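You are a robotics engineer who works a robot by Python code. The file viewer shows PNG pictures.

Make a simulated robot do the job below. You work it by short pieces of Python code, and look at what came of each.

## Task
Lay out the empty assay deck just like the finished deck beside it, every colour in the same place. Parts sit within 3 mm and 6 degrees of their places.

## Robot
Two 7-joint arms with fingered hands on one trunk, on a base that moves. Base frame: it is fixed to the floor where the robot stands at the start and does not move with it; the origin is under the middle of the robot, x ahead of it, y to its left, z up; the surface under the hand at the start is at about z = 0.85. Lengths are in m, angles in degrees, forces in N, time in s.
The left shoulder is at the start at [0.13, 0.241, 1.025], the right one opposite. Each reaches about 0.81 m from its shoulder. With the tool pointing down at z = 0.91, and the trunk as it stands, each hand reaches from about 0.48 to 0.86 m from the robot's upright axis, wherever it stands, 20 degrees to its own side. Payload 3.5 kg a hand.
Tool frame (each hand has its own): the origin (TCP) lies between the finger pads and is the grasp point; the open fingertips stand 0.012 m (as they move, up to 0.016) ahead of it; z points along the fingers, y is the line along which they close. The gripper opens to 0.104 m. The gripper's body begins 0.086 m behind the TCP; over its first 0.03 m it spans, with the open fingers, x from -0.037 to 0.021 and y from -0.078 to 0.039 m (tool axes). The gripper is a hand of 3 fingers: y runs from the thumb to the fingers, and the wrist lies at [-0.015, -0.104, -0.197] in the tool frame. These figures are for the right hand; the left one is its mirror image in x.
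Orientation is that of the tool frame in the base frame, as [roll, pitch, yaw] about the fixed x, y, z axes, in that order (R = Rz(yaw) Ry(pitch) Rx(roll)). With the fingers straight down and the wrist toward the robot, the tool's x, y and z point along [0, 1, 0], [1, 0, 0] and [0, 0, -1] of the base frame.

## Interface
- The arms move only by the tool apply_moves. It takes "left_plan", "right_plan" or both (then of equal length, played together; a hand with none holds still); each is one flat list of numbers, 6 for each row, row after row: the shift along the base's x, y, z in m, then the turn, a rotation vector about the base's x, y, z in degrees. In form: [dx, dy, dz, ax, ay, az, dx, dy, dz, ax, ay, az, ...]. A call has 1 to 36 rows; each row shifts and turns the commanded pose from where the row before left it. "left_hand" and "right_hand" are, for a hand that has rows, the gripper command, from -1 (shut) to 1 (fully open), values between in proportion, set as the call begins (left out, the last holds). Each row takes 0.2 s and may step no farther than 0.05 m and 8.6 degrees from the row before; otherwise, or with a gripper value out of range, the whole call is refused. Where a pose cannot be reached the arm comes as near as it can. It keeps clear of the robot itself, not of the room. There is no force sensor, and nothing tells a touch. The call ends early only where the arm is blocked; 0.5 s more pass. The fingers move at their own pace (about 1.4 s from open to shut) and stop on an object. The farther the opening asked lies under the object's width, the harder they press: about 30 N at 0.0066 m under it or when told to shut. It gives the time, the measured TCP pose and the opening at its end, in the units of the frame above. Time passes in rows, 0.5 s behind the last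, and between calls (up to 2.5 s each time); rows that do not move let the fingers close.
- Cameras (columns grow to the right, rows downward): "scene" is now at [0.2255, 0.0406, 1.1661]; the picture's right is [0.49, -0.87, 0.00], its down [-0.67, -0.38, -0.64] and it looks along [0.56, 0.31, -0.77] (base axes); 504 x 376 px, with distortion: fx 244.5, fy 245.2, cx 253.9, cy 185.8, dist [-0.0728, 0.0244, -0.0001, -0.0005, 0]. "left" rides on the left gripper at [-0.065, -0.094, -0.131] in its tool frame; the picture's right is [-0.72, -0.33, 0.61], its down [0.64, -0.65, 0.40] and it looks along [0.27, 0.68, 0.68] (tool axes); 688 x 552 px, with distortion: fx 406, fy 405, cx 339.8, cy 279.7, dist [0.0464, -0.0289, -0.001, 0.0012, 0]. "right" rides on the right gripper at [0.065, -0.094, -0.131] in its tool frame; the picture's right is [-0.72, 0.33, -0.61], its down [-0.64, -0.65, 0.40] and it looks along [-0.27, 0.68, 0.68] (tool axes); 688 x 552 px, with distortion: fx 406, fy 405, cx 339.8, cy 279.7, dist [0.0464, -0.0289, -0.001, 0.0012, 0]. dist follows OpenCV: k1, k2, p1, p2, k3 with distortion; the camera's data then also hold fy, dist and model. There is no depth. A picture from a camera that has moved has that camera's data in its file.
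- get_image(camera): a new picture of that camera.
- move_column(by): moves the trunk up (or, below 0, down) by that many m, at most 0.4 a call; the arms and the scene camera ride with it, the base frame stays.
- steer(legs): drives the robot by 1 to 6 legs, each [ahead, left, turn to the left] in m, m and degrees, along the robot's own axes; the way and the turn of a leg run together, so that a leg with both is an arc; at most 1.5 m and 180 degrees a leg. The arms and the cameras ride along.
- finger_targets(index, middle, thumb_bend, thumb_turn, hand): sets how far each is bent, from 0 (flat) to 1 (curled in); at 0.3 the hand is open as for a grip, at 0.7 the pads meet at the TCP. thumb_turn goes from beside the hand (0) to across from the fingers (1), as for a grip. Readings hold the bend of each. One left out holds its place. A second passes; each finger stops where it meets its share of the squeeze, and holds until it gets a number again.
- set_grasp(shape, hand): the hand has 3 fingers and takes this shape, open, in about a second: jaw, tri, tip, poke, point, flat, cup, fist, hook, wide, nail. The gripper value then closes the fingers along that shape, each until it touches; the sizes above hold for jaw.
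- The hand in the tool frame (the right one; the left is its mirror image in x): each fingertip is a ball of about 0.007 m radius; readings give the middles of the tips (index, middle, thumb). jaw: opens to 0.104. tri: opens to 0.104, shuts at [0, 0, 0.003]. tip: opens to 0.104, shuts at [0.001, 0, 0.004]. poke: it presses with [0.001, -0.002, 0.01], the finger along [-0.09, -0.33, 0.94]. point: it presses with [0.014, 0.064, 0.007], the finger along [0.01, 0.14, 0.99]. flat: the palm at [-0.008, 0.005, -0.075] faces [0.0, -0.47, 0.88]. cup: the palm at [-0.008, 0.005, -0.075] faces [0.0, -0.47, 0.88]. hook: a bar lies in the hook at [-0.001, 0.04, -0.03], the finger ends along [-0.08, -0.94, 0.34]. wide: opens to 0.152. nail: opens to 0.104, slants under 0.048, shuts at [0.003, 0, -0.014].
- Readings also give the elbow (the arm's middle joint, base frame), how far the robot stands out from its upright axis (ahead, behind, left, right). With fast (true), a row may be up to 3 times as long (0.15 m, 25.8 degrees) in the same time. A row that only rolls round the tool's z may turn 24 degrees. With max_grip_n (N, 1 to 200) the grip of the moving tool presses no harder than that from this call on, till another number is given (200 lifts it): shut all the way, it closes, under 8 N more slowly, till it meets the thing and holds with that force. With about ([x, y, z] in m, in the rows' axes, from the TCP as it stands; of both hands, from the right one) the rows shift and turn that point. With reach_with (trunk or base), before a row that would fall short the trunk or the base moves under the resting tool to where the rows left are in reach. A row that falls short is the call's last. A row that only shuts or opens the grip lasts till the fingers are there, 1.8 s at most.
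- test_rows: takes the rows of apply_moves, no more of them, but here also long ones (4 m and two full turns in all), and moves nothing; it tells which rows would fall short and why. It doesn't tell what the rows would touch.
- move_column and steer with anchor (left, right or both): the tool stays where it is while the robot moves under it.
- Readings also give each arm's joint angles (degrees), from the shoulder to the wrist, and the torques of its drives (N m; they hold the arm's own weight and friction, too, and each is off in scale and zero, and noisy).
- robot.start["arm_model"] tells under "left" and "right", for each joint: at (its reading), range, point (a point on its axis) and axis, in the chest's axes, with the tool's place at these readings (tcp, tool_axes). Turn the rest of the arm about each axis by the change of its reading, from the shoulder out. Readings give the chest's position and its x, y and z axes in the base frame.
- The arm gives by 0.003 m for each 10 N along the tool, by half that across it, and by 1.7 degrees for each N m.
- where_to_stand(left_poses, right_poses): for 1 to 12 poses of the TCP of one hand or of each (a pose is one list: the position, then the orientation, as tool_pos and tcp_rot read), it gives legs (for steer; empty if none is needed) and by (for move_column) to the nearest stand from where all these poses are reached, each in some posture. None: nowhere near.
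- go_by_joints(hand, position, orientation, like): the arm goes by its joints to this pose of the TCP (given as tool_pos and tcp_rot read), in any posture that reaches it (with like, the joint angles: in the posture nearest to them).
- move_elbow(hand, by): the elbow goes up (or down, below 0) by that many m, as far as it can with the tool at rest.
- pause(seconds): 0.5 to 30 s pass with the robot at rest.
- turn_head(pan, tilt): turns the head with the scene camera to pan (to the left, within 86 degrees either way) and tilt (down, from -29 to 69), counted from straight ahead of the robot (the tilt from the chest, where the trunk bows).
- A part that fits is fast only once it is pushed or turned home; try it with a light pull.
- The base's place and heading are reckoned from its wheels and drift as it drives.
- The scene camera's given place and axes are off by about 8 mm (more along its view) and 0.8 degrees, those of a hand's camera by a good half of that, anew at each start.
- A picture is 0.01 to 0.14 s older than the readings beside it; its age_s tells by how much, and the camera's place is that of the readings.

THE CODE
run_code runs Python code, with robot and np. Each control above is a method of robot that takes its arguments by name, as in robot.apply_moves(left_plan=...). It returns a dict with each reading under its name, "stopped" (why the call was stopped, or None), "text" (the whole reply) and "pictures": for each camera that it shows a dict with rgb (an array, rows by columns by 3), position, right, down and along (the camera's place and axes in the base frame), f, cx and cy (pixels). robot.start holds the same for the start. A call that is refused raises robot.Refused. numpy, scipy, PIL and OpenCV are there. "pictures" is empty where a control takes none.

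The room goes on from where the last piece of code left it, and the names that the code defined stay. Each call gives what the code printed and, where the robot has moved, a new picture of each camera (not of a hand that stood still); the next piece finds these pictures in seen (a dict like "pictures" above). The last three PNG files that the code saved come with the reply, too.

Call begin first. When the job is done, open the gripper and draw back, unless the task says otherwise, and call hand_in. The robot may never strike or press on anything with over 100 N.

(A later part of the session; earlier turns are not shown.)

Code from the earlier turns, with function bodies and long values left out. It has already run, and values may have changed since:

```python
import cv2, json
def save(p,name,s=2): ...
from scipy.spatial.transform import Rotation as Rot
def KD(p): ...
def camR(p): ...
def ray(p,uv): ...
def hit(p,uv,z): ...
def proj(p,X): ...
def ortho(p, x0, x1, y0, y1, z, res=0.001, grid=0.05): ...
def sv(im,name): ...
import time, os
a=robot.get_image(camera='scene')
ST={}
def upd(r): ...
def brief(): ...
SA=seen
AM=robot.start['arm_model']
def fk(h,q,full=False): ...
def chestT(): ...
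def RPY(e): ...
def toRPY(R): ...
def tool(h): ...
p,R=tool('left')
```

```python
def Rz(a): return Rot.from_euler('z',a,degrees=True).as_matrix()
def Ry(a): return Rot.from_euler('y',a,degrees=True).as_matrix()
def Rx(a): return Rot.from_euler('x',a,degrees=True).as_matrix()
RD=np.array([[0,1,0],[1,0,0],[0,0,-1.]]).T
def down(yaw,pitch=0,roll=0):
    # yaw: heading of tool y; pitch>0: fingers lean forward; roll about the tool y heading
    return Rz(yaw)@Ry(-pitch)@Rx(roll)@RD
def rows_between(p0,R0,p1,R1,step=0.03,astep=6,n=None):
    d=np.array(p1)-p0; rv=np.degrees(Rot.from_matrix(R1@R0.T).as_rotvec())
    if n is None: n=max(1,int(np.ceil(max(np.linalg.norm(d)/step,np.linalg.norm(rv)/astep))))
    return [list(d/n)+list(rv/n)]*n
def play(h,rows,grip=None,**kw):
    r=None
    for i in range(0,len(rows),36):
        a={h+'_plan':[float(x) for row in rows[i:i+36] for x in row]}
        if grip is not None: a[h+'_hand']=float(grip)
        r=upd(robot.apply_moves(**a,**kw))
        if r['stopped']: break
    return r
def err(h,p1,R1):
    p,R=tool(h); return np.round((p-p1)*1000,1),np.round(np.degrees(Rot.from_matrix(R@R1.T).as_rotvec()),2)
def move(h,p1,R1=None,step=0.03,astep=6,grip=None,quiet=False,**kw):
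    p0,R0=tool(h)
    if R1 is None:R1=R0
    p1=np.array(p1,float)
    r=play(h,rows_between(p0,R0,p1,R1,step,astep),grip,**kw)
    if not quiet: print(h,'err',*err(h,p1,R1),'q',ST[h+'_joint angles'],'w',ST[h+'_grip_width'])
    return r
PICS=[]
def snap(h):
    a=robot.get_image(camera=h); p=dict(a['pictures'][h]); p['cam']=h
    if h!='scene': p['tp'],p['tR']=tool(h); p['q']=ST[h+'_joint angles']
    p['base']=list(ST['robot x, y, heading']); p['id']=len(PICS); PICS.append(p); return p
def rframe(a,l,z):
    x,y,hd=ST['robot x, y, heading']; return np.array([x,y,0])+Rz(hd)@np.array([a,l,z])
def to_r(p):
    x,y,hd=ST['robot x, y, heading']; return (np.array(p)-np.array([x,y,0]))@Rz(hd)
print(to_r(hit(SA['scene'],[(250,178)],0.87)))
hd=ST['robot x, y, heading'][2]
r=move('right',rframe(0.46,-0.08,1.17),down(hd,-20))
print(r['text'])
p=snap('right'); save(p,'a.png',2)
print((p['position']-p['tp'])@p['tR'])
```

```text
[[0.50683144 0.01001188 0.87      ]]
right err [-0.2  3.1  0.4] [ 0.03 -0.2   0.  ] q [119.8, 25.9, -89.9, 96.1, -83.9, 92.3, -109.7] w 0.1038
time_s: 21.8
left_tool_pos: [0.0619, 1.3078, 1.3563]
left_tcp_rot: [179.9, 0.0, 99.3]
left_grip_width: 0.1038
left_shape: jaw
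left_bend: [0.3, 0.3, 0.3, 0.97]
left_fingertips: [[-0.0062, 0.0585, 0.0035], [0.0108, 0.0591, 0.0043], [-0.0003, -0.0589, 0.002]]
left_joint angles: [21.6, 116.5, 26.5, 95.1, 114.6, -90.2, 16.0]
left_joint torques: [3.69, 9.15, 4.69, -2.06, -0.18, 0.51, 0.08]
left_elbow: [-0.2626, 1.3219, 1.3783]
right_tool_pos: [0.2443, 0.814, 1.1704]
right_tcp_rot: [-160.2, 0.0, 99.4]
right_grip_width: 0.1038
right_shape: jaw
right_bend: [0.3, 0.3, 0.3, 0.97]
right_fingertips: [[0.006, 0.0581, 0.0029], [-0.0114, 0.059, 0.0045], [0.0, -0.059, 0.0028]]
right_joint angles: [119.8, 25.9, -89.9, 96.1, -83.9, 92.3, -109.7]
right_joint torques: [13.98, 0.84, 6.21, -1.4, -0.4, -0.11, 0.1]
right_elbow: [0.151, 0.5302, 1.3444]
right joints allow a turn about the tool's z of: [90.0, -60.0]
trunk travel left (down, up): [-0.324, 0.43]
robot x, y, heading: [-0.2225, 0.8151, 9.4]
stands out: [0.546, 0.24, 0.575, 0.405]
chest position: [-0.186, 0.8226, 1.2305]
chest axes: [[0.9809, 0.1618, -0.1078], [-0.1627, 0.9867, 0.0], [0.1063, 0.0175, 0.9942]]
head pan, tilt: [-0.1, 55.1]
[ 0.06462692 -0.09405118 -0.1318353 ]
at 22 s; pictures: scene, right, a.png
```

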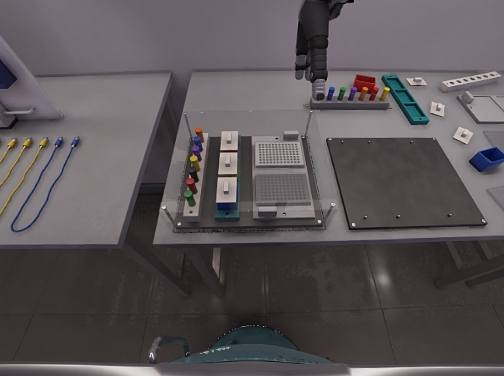

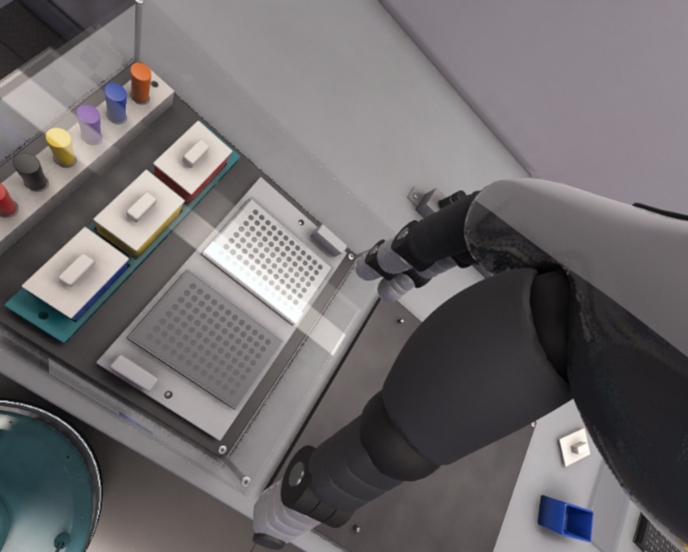

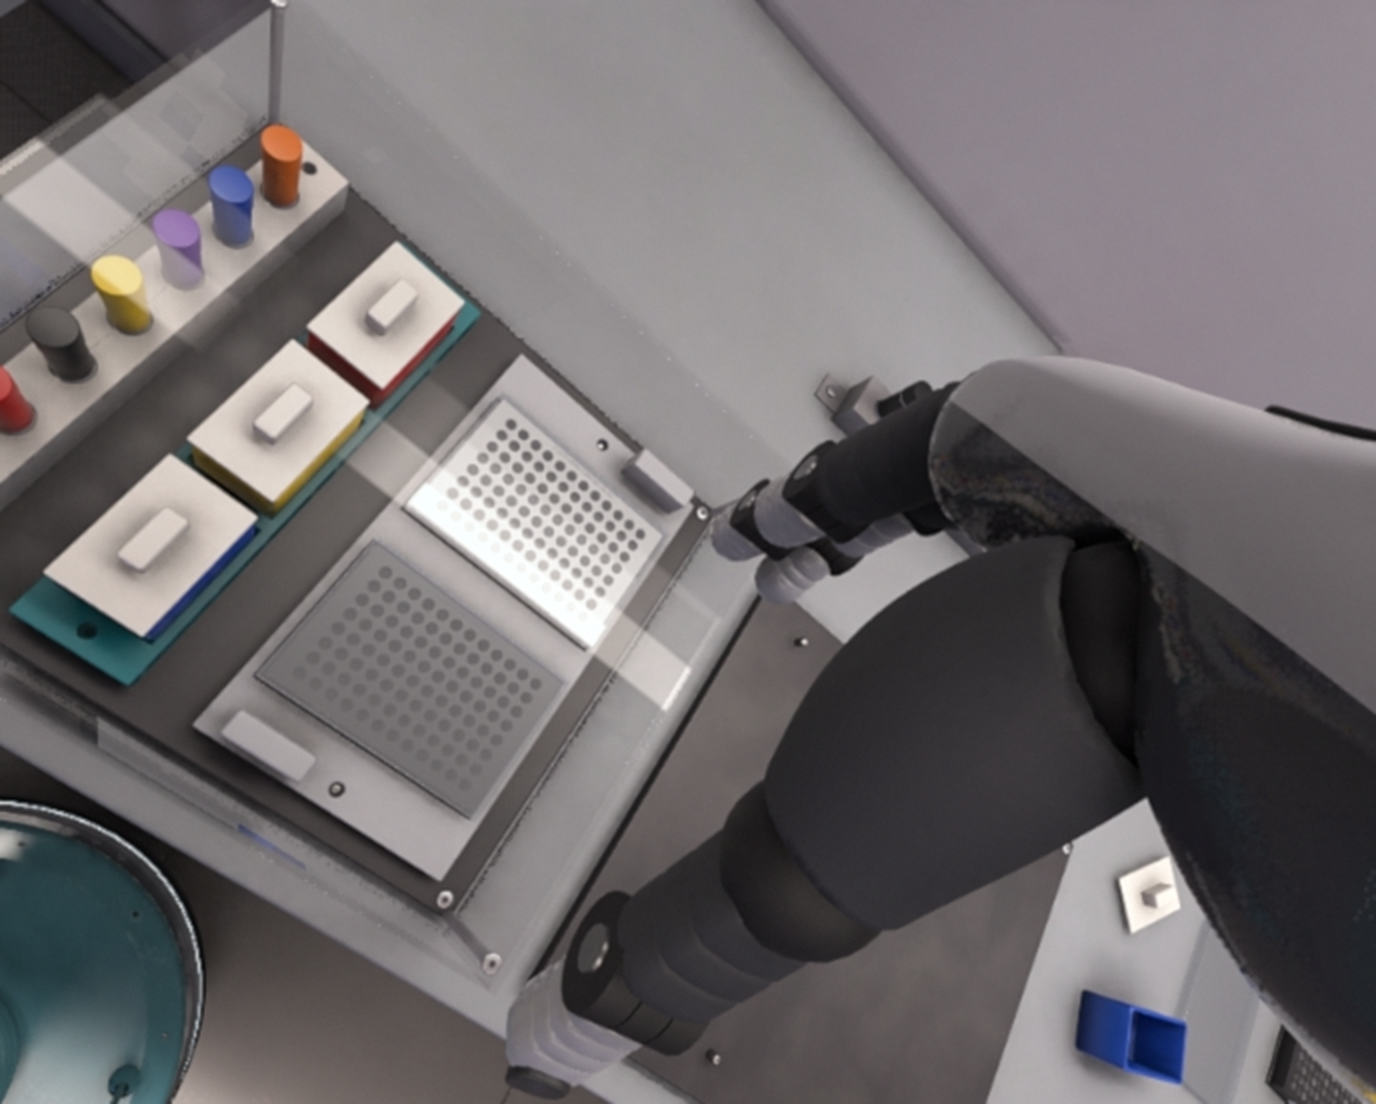

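```python
def crop(p,c,w,h=None,s=4):
    h=h or w; im=np.asarray(p['rgb']).astype(np.uint8)
    M=np.array([[s,0,-(c[0]-w/2)*s],[0,s,-(c[1]-h/2)*s]],float)
    return cv2.warpAffine(im,M,(int(w*s),int(h*s)),flags=cv2.INTER_CUBIC)
r=move('right',rframe(0.47,-0.08,1.05),down(hd,-15))
p=snap('right'); save(p,'a.png',2); print((p['position']-p['tp'])@p['tR'])
r=move('right',rframe(0.57,-0.08,1.05),down(hd,-15))
p=snap('right'); save(p,'b.png',2); print((p['position']-p['tp'])@p['tR'])
r=move('right',rframe(0.47,0.05,1.08),down(hd,-15))
p=snap('right'); save(p,'c.png',2); print((p['position']-p['tp'])@p['tR'])
```

```text
right err [ 0.3  0.2 -0.7] [-0.25  0.26 -0.  ] q [110.1, 28.4, -99.1, 106.4, -100.5, 80.0, -100.6] w 0.1038
[ 0.0653194  -0.09345545 -0.13132298]
right err [-0.5 -1.7  0.5] [0.26 0.25 0.1 ] q [106.5, 20.5, -97.9, 79.0, -98.5, 76.0, -119.8] w 0.1038
[ 0.06366343 -0.09352413 -0.13144617]
right err [-0.4 -0.3  1.4] [-0.25 -0.34  0.  ] q [111.4, 4.8, -94.7, 87.3, -96.8, 84.6, -96.9] w 0.1038
[ 0.06512417 -0.09230818 -0.13162759]
at 26 s; pictures: scene, right, a.png, b.png, c.png
```

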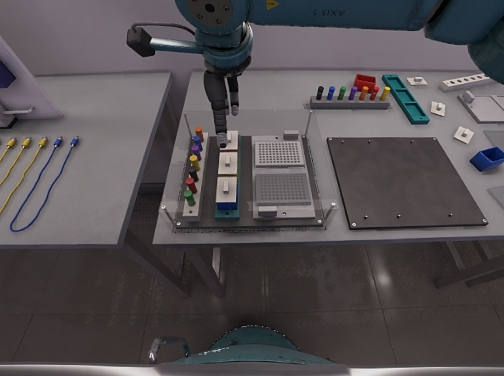

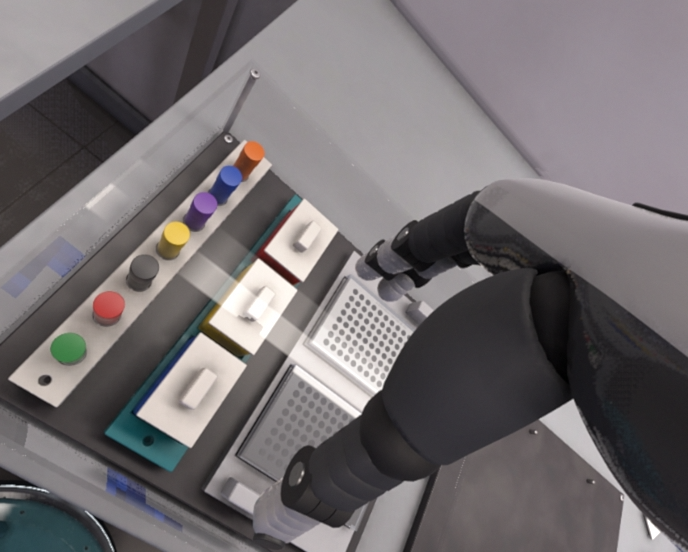

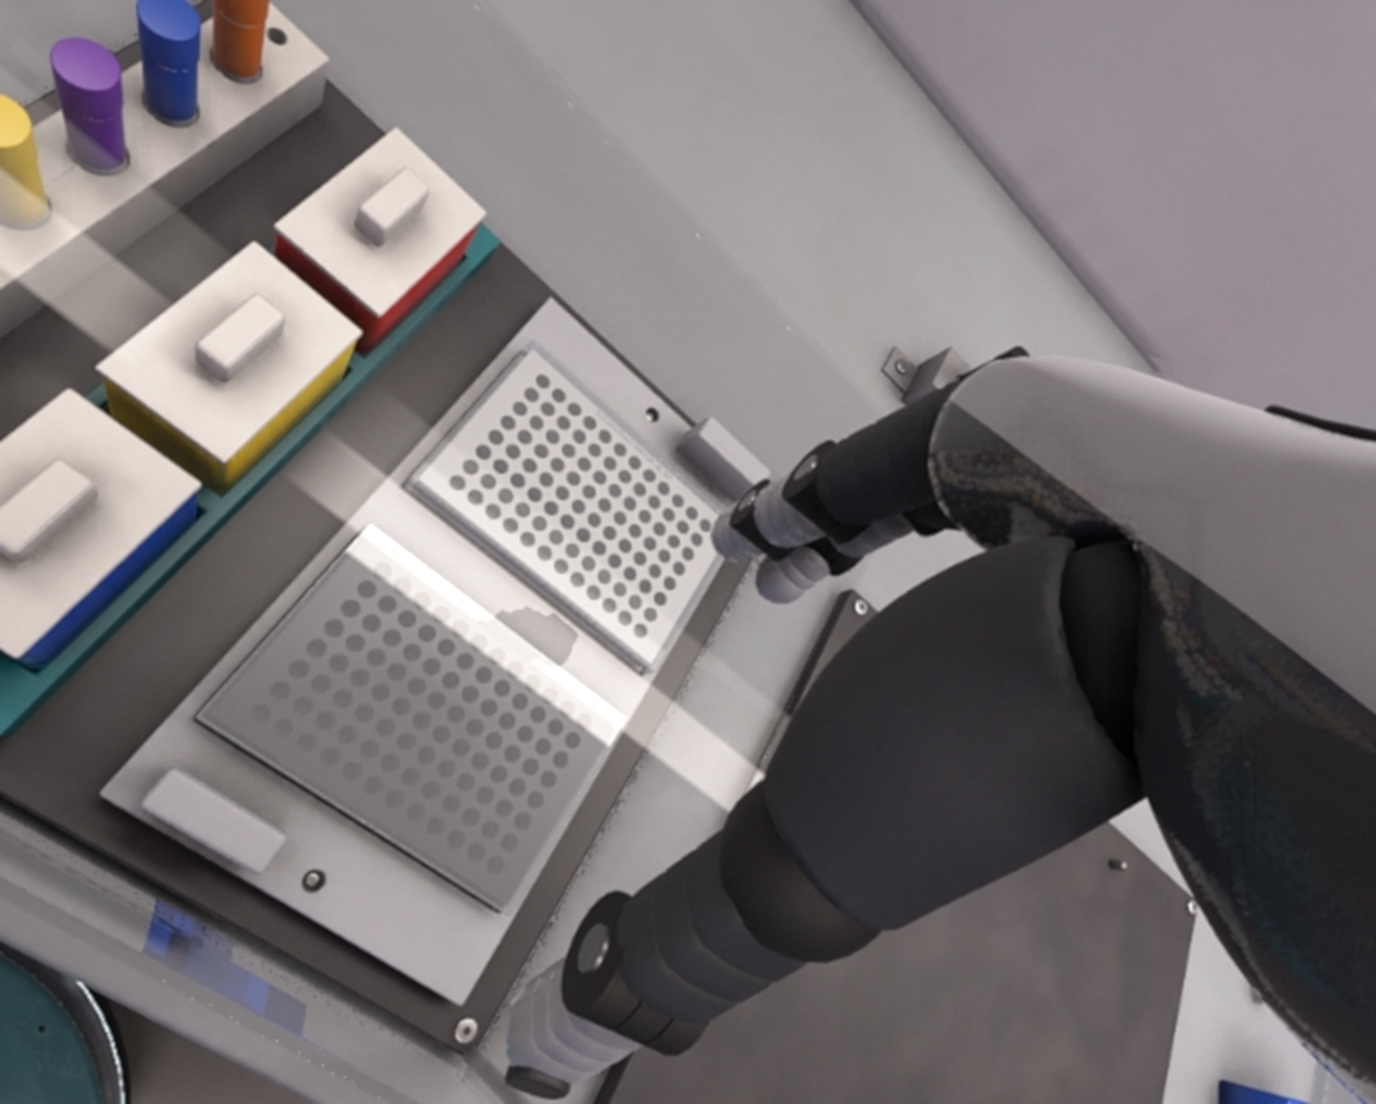

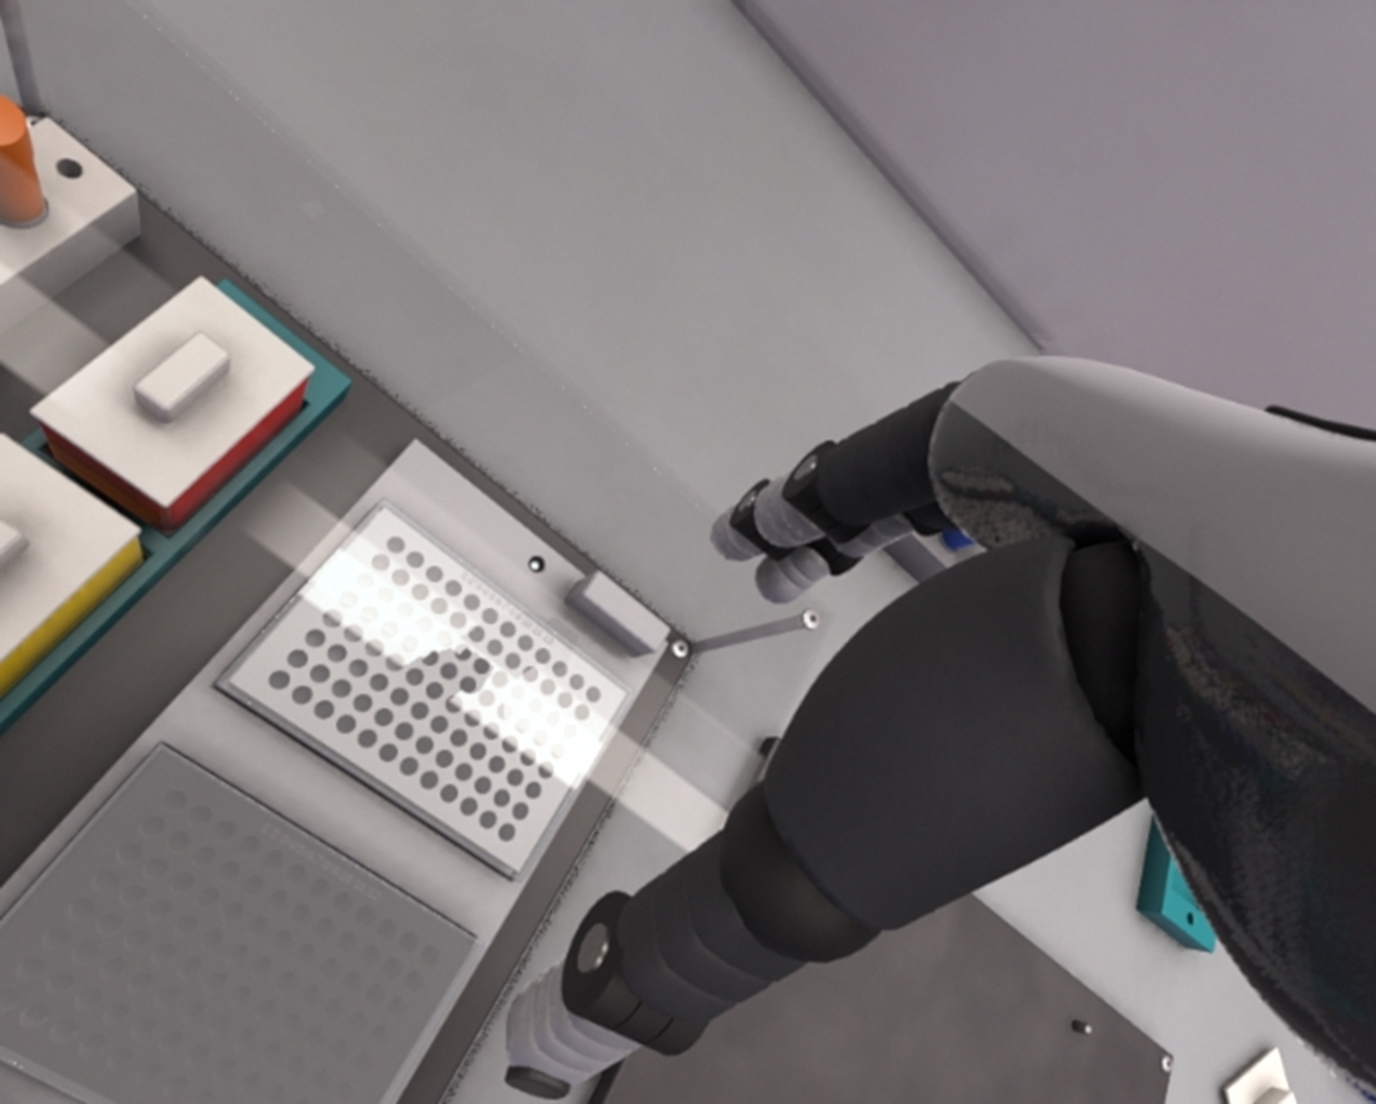

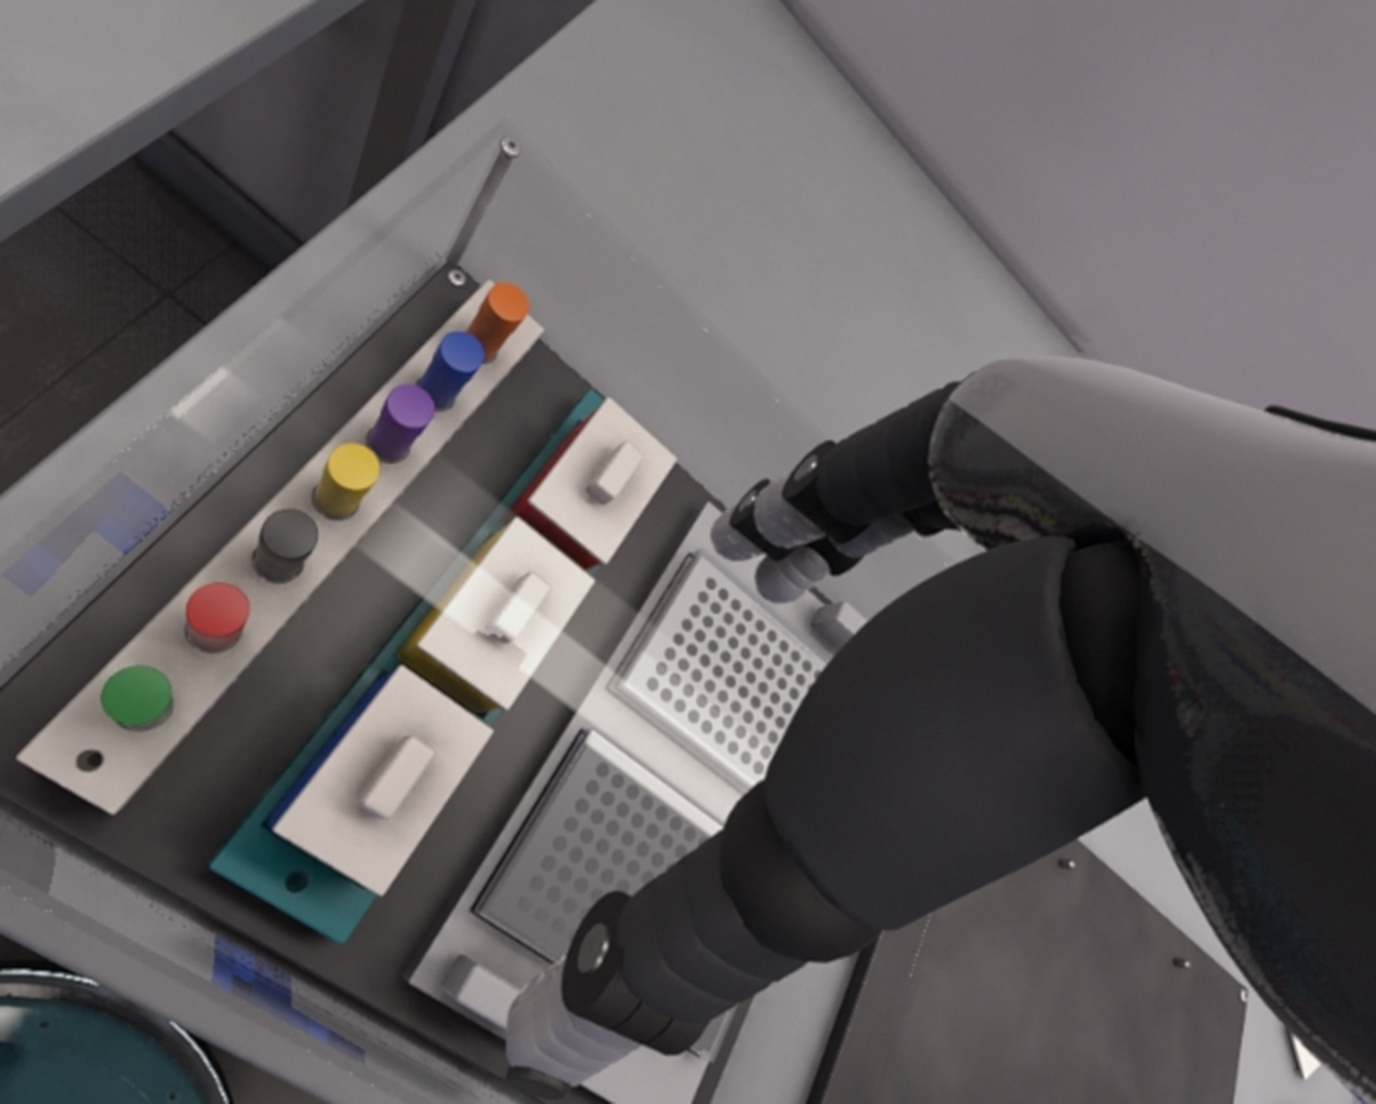

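```python
def orthoR(p,c,hw,hh,z,yaw,res=0.00025,grid=None):
    # top-down view centred at c (xy), up = heading yaw
    a=np.arange(hh,-hh,-res); l=np.arange(hw,-hw,-res)
    A,L=np.meshgrid(a,l,indexing='ij')
    R=Rz(yaw)
    X=np.array([c[0],c[1],z])+A.ravel()[:,None]*R[:,0]+L.ravel()[:,None]*R[:,1]
    uv=proj(p,X).astype(np.float32)
    im=cv2.remap(np.asarray(p['rgb']).astype(np.uint8),uv[:,0].reshape(A.shape),uv[:,1].reshape(A.shape),cv2.INTER_CUBIC)
    if grid:
        for ga in np.arange(-np.floor(hh/grid)*grid,hh,grid):
            rr=int(round((hh-ga)/res)); cv2.putText(im,'%.0f'%(ga*1000),(0,rr+4),0,0.4,(255,255,0),1)
            for gl in np.arange(-np.floor(hw/grid)*grid,hw,grid):
                cc=int(round((hw-gl)/res)); cv2.drawMarker(im,(cc,rr),(0,255,0),cv2.MARKER_CROSS,5,1)
        for gl in np.arange(-np.floor(hw/grid)*grid,hw,grid):
            cc=int(round((hw-gl)/res)); cv2.putText(im,'%.0f'%(gl*1000),(cc-10,12),0,0.4,(255,255,0),1)
    return im
def enh(im,sig=15,k=5):
    f=im.astype(np.float32); b=cv2.GaussianBlur(f,(0,0),sig); return np.clip(128+(f-b)*k,0,255).astype(np.uint8)
c=rframe(0.5,-0.055,0)
im=orthoR(PICS[2],c,0.09,0.14,0.885,hd)
sv(np.hstack([im,enh(im)]),'a.png')
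im=orthoR(PICS[1],c,0.09,0.14,0.885,hd)
sv(np.hstack([im,enh(im)]),'b.png')
```

```text
at 26 s; pictures: a.png, b.png
```

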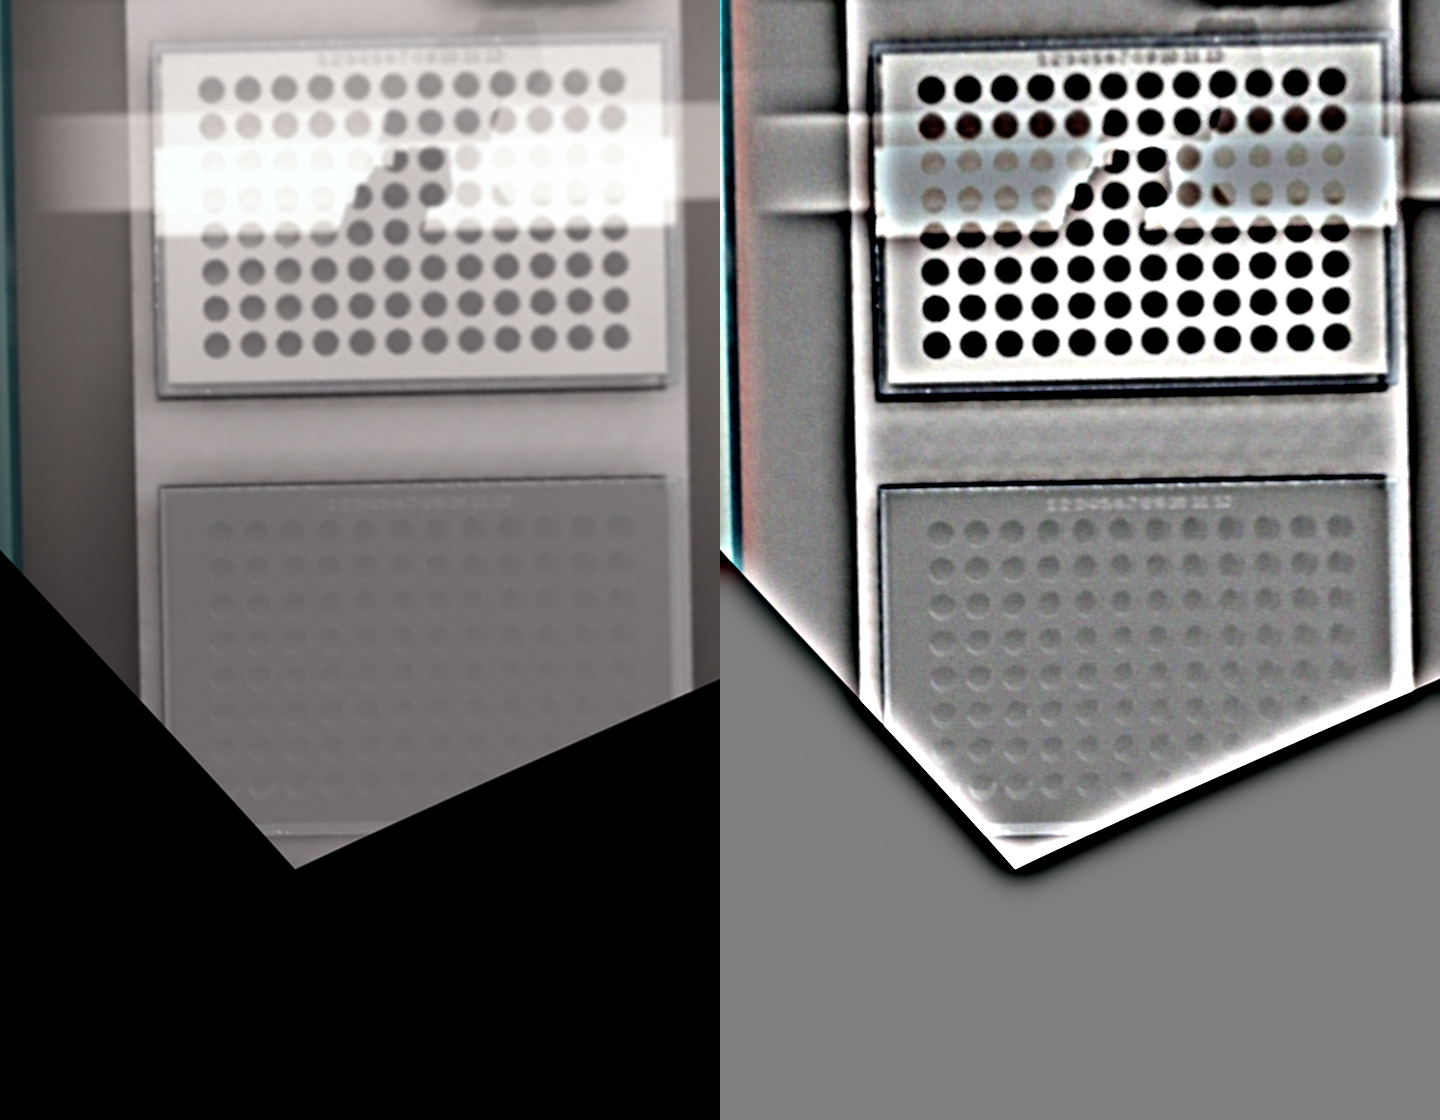

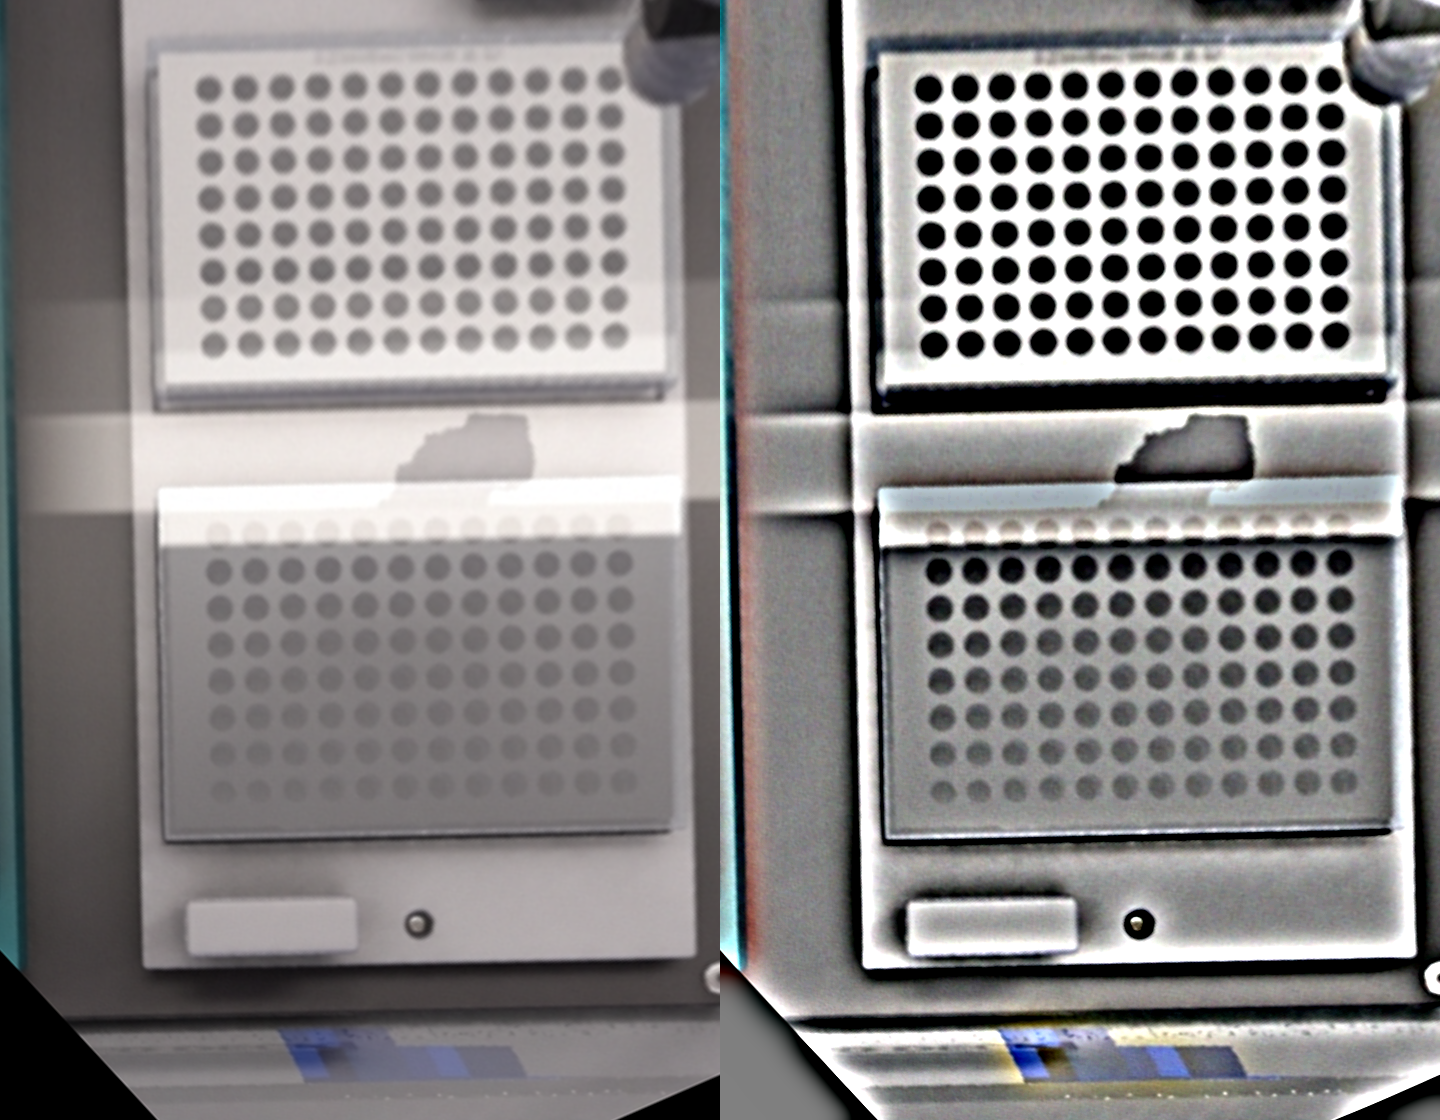

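```python
r=move('right',rframe(0.50,-0.15,1.2),down(hd,0))
from scipy.optimize import least_squares
def jac(h,q):
    T,Ts=fk(h,q,True); J=np.zeros((6,7))
    for i,(a,p) in enumerate(Ts): J[:3,i]=np.cross(a,T[:3,3]-p); J[3:,i]=a
    return T,J,Ts
AX={h:[np.array(a)/np.linalg.norm(a) for a in AM[h]['axis']] for h in AM}
def rod(a,t):
    K=np.array([[0,-a[2],a[1]],[a[2],0,-a[0]],[-a[1],a[0],0]]); return np.eye(3)+np.sin(t)*K+(1-np.cos(t))*K@K
def fk(h,q,full=False):
    m=AM[h]; R=np.eye(3); t=np.zeros(3); Ts=[]
    for i in range(7):
        a=AX[h][i]; p=np.array(m['point'][i]); Ts.append((R@a,R@p+t))
        E=rod(a,np.radians(q[i]-m['at'][i])); t=R@(p-E@p)+t; R=R@E
    T=np.eye(4); T[:3,:3]=R@np.array(m['tool_axes']).T; T[:3,3]=R@np.array(m['tcp'])+t
    return (T,Ts) if full else T
def ik(h,Tc,q0,it=60):
    lo,hi=np.array(AM[h]['range']).T; q=np.array(q0,float)
    for k in range(it):
        T,J,Ts=jac(h,q)
        e=np.r_[Tc[:3,3]-T[:3,3],0.25*Rot.from_matrix(Tc[:3,:3]@T[:3,:3].T).as_rotvec()]
        J[3:]*=0.25
        Ji=J.T@np.linalg.inv(J@J.T+1e-5*np.eye(6))
        g=np.exp(-(q-lo)/12)-np.exp(-(hi-q)/12)
        dq=np.degrees(Ji@e)+(np.eye(7)-Ji@J)@(g*10)*(k<it-6)
        dq*=min(1,20/max(1e-9,np.abs(dq).max()))
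        q=np.clip(q+dq,lo,hi)
        if np.abs(dq).max()<0.03: break
    return q,np.linalg.norm(e),np.minimum(q-lo,hi-q).min()
def chest_r(x,z,pitch):
    T=np.eye(4);T[:3,:3]=Ry(pitch);T[:3,3]=[x,0,z];return T
def TT(p,R):
    T=np.eye(4);T[:3,:3]=R;T[:3,3]=p;return T
t=time.time()
for name,C in(('start',chest_r(0.111,1.03,18)),('+0.2',chest_r(0.039,1.23,6.3))):
  for yaw in(-30,0,45,90):
    print(name,'yaw',yaw)
    for a in(0.85,0.75,0.65,0.55,0.45,0.35):
        s=''
        for l in(0.2,0.1,0,-0.1,-0.2,-0.3,-0.4,-0.5):
            q,e,m=ik('right',np.linalg.inv(C)@TT([a,l,0.88],down(yaw)),[90,30,-80,90,-90,70,-100],it=30)
            s+=('%4d'%m if e<0.003 else '   .')
        print('  ',a,s)
print(time.time()-t)
```

```text
right err [ 0.2  0.2 -0.6] [0.26 0.25 0.2 ] q [122.6, 40.9, -90.5, 109.0, -99.7, 85.3, -111.4] w 0.1038
start yaw -30
   0.85    .   .   .   .   .   .   .   .
   0.75    .   .   .  26  35  38  41  20
   0.65    .   .  22  25  26  29  35  38
   0.55    .   7  21  21  20  20  25  37
   0.45    .   6  20  12   1   .   5  18
   0.35    .   1  16   .   .   .   .   4
start yaw 0
   0.85    .   .   .   .   .   .   .   .
   0.75    .   .  18  37  32  19   1   .
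   0.65    .  13  33  37  39  35  18   .
   0.55    .  19  29  24  19  21  26   4
   0.45    .  17  18   4   .   0  10   3
   0.35    .   9   5   .   .   .   .   .
start yaw 45
   0.85    .   .   .   .   .   .   .   .
   0.75    .   .   .   .   .   .   .   .
   0.65    .  11   9   0   .   .   .   .
   0.55   12  31  30  18   1   .   .   .
   0.45   13  30  15   7   6   .   .   .
   0.35    8  15   .   .   .   .   .   .
start yaw 90
   0.85    .   .   .   .   .   .   .   .
   0.75    .   .   .   .   .   .   .   .
   0.65    .   .   .   .   .   .   .   .
   0.55    .   .   .   .   .   .   .   .
   0.45    .   .   .   .   .   .   .   .
   0.35   13  14   6   .   .   .   .   .
+0.2 yaw -30
   0.85    .   .   .   .   .   .   .   .
   0.75    .   .   .   .   .   .   .   .
   0.65    .   .   .  28  33  32  36  35
   0.55    .   .  21  31  26  23  25  33
   0.45    .   6  23  24  21  14  15  22
   0.35    .   3  17  15   4   2   3  11
+0.2 yaw 0
   0.85    .   .   .   .   .   .   .   .
   0.75    .   .   .   .   .   .   .   .
   0.65    .   .  20  34  35  34  10   .
   0.55    .  13  27  23  22  27  33   2
   0.45    .  16  22  15  11  14  26  16
   0.35    .  12  21   7   .   0  10  27
+0.2 yaw 45
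   0.85    .   .   .   .   .   .   .   .
   0.75    .   .   .   .   .   .   .   .
   0.65    .   .   .   .   .   .   .   .
   0.55    .  23  22  12   .   .   .   .
   0.45   11  27  26  30  14   .   .   .
   0.35   11  16  12   9   9   .   .   .
+0.2 yaw 90
   0.85    .   .   .   .   .   .   .   .
   0.75    .   .   .   .   .   .   .   .
   0.65    .   .   .   .   .   .   .   .
   0.55    .   .   .   .   .   .   .   .
   0.45    .   .   .   .   .   .   .   .
   0.35    .   7  10   .   .   .   .   .
6.892550468444824
at 28 s; pictures: scene, right
```

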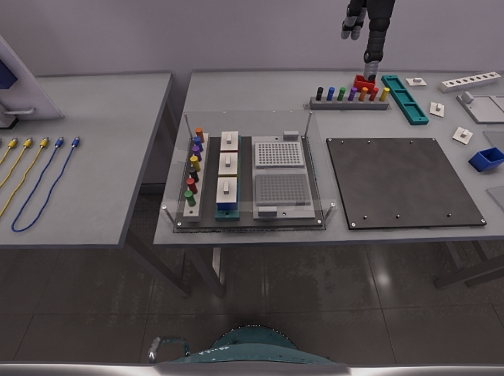

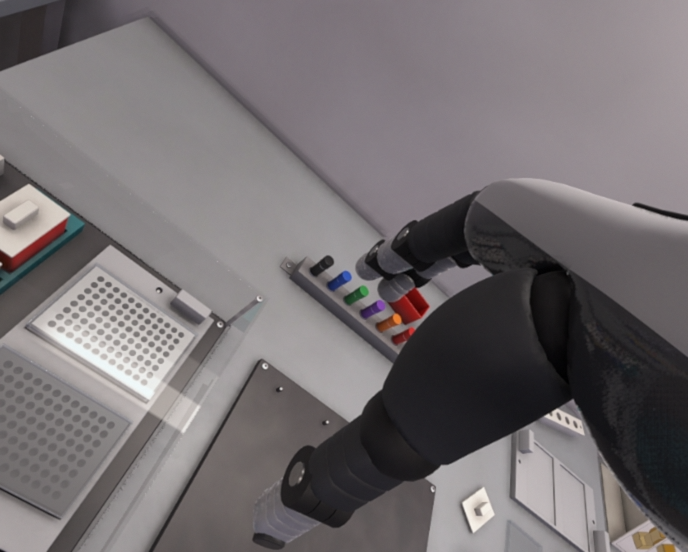

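```python
rng=np.random.default_rng(0)
def ikall(h,Tc,n=14,it=35):
    lo,hi=np.array(AM[h]['range']).T; out=[]
    for k in range(n):
        q,e,m=ik(h,Tc,lo+(hi-lo)*(0.15+0.7*rng.random(7)),it=it)
        if e<0.003 and not any(np.abs(q-o[1]).max()<25 for o in out): out.append((m,q))
    return sorted(out,key=lambda o:-o[0])
t=time.time()
for name,C in(('start',chest_r(0.111,1.03,18)),('+0.2',chest_r(0.039,1.23,6.3))):
  for yaw in(-90,-45,0,45,90):
    for (a,l) in((0.55,-0.1),(0.45,0.0),(0.65,-0.2),(0.5,-0.3)):
        o=ikall('right',np.linalg.inv(C)@TT([a,l,0.88],down(yaw)))
        print(name,yaw,(a,l),[(int(m),np.round(q).astype(int).tolist()) for m,q in o[:3]])
print(time.time()-t)
```

```text
start -90 (0.55, -0.1) [(12, [138, 2, -121, 82, -69, 103, -24])]
start -90 (0.45, 0.0) [(10, [140, -11, -112, 86, -58, 104, -6])]
start -90 (0.65, -0.2) [(9, [128, 10, -117, 61, -88, 106, -47]), (8, [127, 11, -116, 61, 91, -106, 133])]
start -90 (0.5, -0.3) [(10, [145, 40, -125, 115, -85, 104, -27]), (10, [145, 41, -125, 115, 95, -104, 153])]
start -45 (0.55, -0.1) [(3, [119, 19, -93, 106, 72, -112, 126])]
start -45 (0.45, 0.0) [(17, [148, -6, -112, 108, -76, 88, -33]), (15, [138, -2, -104, 108, 96, -100, 149])]
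start -45 (0.65, -0.2) [(23, [138, 23, -124, 90, -98, 81, -72]), (11, [113, 30, -87, 90, -123, 104, -81]), (9, [111, 29, -84, 90, 56, -105, 98])]
start -45 (0.5, -0.3) [(12, [-21, 129, 43, 132, 76, -83, 118]), (12, [132, 60, -105, 132, 69, -102, 112]), (11, [129, 60, -101, 132, -112, 103, -69])]
start 0 (0.55, -0.1) [(13, [100, 32, -70, 119, 54, -101, 76]), (0, [-48, 147, 74, 119, 69, -75, 90])]
start 0 (0.45, 0.0) [(18, [141, 11, -105, 126, 77, -80, 116]), (18, [127, 13, -94, 126, -109, 93, -68])]
start 0 (0.65, -0.2) [(42, [126, 43, -105, 99, 70, -66, 63]), (37, [109, 43, -82, 99, -118, 78, -123]), (20, [87, 36, -50, 99, 47, -94, 45])]
start 0 (0.5, -0.3) [(10, [72, 71, -37, 134, 64, -89, 53]), (10, [-4, 115, 24, 134, 73, -55, 67]), (10, [116, 78, -86, 134, 68, -77, 58])]
start 45 (0.55, -0.1) [(30, [118, 45, -91, 114, 82, -59, 28]), (30, [86, 37, -51, 114, 68, -85, 21]), (18, [105, 44, -76, 114, -103, 68, -154])]
start 45 (0.45, 0.0) [(15, [97, 25, -67, 128, 63, -88, 52]), (15, [95, 25, -66, 128, -118, 90, -129]), (0, [71, 8, -42, 128, 46, -114, 33])]
start 45 (0.65, -0.2) [(36, [90, 40, -51, 87, 78, -79, -7]), (9, [-46, 137, 59, 87, 117, -43, -12])]
start 45 (0.5, -0.3) [(24, [56, 66, -15, 119, 88, -83, -5]), (24, [91, 80, -61, 119, 98, -66, -6]), (24, [-6, 108, 25, 119, 112, -45, -13])]
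start 90 (0.55, -0.1) [(42, [118, 40, -95, 93, 122, -62, -42]), (25, [90, 33, -53, 93, -83, 87, 147]), (23, [86, 30, -46, 93, 92, -92, -33])]
start 90 (0.45, 0.0) [(29, [86, 23, -54, 114, 86, -85, -7]), (23, [146, 24, -124, 114, -41, 30, 147])]
start 90 (0.65, -0.2) [(21, [100, 30, -58, 55, 102, -93, -64]), (5, [90, 19, -23, 55, 72, -109, -65])]
start 90 (0.5, -0.3) [(29, [-37, 113, 55, 99, -43, 70, 110]), (27, [139, 68, -119, 99, -45, 72, 112]), (25, [86, 66, -51, 99, -64, 90, 124])]
+0.2 -90 (0.55, -0.1) [(13, [85, -5, -105, 46, -110, 102, -36]), (1, [55, -21, -17, 46, -36, -113, 107])]
+0.2 -90 (0.45, 0.0) [(7, [91, -16, -117, 60, -91, 101, -14])]
+0.2 -90 (0.65, -0.2) []
+0.2 -90 (0.5, -0.3) [(15, [88, 35, -107, 89, -117, 100, -32]), (8, [35, -14, 7, 89, 124, 106, -111]), (7, [34, -12, 4, 89, -53, -108, 70])]
+0.2 -45 (0.55, -0.1) [(24, [85, 12, -104, 81, -131, 91, -59]), (14, [72, 13, -84, 81, 32, -100, 110]), (10, [37, -13, -24, 81, 146, 99, -118])]
+0.2 -45 (0.45, 0.0) [(13, [85, -2, -107, 88, -125, 102, -41]), (12, [85, -2, -106, 88, 54, -102, 139]), (3, [28, -20, -41, 88, -40, -111, 73])]
+0.2 -45 (0.65, -0.2) [(36, [79, 16, -88, 56, 40, -79, 94]), (28, [58, 5, -37, 56, -3, -86, 70]), (13, [52, -9, -7, 56, 148, 81, -125])]
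+0.2 -45 (0.5, -0.3) [(25, [98, 46, -122, 108, 45, -77, 122]), (25, [89, 49, -110, 108, -139, 82, -63]), (13, [25, 17, -15, 108, -10, -101, 55])]
+0.2 0 (0.55, -0.1) [(37, [60, 26, -69, 95, 25, -78, 64]), (20, [80, 28, -97, 95, -144, 68, -99]), (20, [31, -3, -21, 95, -7, -85, 21])]
+0.2 0 (0.45, 0.0) [(32, [84, 14, -106, 106, 35, -83, 104]), (18, [28, -2, -46, 106, -12, -96, 43]), (14, [76, 15, -98, 106, -149, 87, -83])]
+0.2 0 (0.65, -0.2) [(53, [78, 30, -88, 69, 48, -52, 53]), (39, [52, 16, -33, 69, 20, -69, 24]), (36, [90, 29, -111, 69, -122, 42, -117])]
+0.2 0 (0.5, -0.3) [(32, [26, 47, -27, 111, 31, -72, 35]), (32, [70, 64, -87, 111, 37, -54, 65]), (29, [18, 17, 1, 111, 16, -85, 5])]
+0.2 45 (0.55, -0.1) [(44, [45, 21, -39, 88, 45, -70, -9]), (36, [91, 33, -111, 88, 72, -30, 22]), (21, [35, -2, -9, 88, 23, -86, -31])]
+0.2 45 (0.45, 0.0) [(37, [50, 23, -64, 107, 35, -70, 25]), (24, [69, 27, -86, 107, -140, 59, -139]), (18, [23, -4, -27, 107, 14, -87, -13])]
+0.2 45 (0.65, -0.2) [(30, [57, 7, -5, 50, 35, -74, -47]), (29, [91, 26, -117, 50, 133, -33, -43]), (28, [62, 20, -39, 50, -117, 62, 143])]
+0.2 45 (0.5, -0.3) [(48, [40, 57, -41, 96, 77, -55, -23]), (20, [29, 45, -18, 96, -114, 70, 151]), (18, [27, 14, 13, 96, 41, -96, -48])]
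+0.2 90 (0.55, -0.1) [(47, [72, 24, -73, 61, -80, 65, 115]), (40, [63, 20, -54, 61, 85, -75, -64]), (22, [52, 6, -20, 61, 54, -93, -71])]
+0.2 90 (0.45, 0.0) [(40, [52, 18, -54, 89, 69, -74, -38]), (19, [36, -1, -25, 89, 45, -96, -53]), (2, [111, 7, -145, 89, 5, 17, 88])]
+0.2 90 (0.65, -0.2) []
+0.2 90 (0.5, -0.3) [(44, [69, 52, -74, 70, -66, 70, 97]), (43, [75, 52, -85, 70, 120, -67, -85]), (30, [93, 50, -116, 70, -39, 57, 86])]
11.30654525756836
at 28 s; pictures: none, as the robot has not moved
```

```python
q=[86,37,-51,114,68,-85,21]
print(fk('left',q).round(3),fk('right',q).round(3))
print(to_r([0.45,-0.07,0.86]))
w=to_r([0.45,-0.07,0.86])
upd(robot.steer(legs=[[w[0]-0.56,w[1],0]]))
brief()
hd=ST['robot x, y, heading'][2]
def plan_q(h,p,R,q0):
    return ik(h,np.linalg.inv(chestT())@TT(p,R),q0)
def gbj(h,p,R,like):
    q,e,m=plan_q(h,p,R,like); print('plan',q.round(),round(e,4),round(m))
    r=upd(robot.go_by_joints(hand=h,position=[float(x) for x in p],orientation=[float(x) for x in toRPY(R)],like=[float(x) for x in q]))
    print(h,'err',*err(h,p,R),'q',ST[h+'_joint angles']); return r
gbj('right',rframe(0.5,-0.25,1.15),down(hd+10),[80,40,-60,105,65,-80,50])
gbj('left',rframe(0.5,0.25,1.15),down(hd-10),[80,40,-60,105,65,-80,50])
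```

```text
[[ 0.666  0.674  0.319  0.465]
 [ 0.712 -0.702 -0.002  0.102]
 [ 0.223  0.228 -0.948 -0.003]
 [ 0.     0.     0.     1.   ]] [[-0.666  0.674  0.319  0.465]
 [ 0.712  0.702  0.001 -0.102]
 [-0.223  0.228 -0.948 -0.003]
 [ 0.     0.     0.     1.   ]]
[ 0.51890997 -0.98305173  0.86      ]
left [0.1814 0.2986 1.3561] [179.9, 0.0, 98.3] w 0.1038 q [21.6, 116.3, 26.4, 95.3, 114.4, -90.1, 16.2]
right [ 0.4064 -0.2625  1.1993] [-179.8, -0.3, 98.6] w 0.1038 q [122.6, 40.6, -90.5, 108.8, -99.7, 85.5, -111.3]
base [-0.1096, -0.1848, 8.5] chest [-0.0739, -0.1824, 1.2321] [-0.327, 0.427] t 33.7
plan [ 97.  58. -68. 114.  74. -84.  44.] 0.0 30
right err [-0.1 -0.3 -0.4] [ 0.13 -0.06  0.2 ] q [98.5, 59.0, -70.6, 113.9, 74.1, -82.3, 43.9]
plan [ 96.  59. -67. 114.  73. -84.  43.] 0.0 30
left err [-0.6 -0.6  0.9] [-0.  -0.   0.3] q [93.8, 58.1, -63.6, 113.8, 72.7, -86.2, 42.8]
at 41 s; pictures: scene, right, left
```

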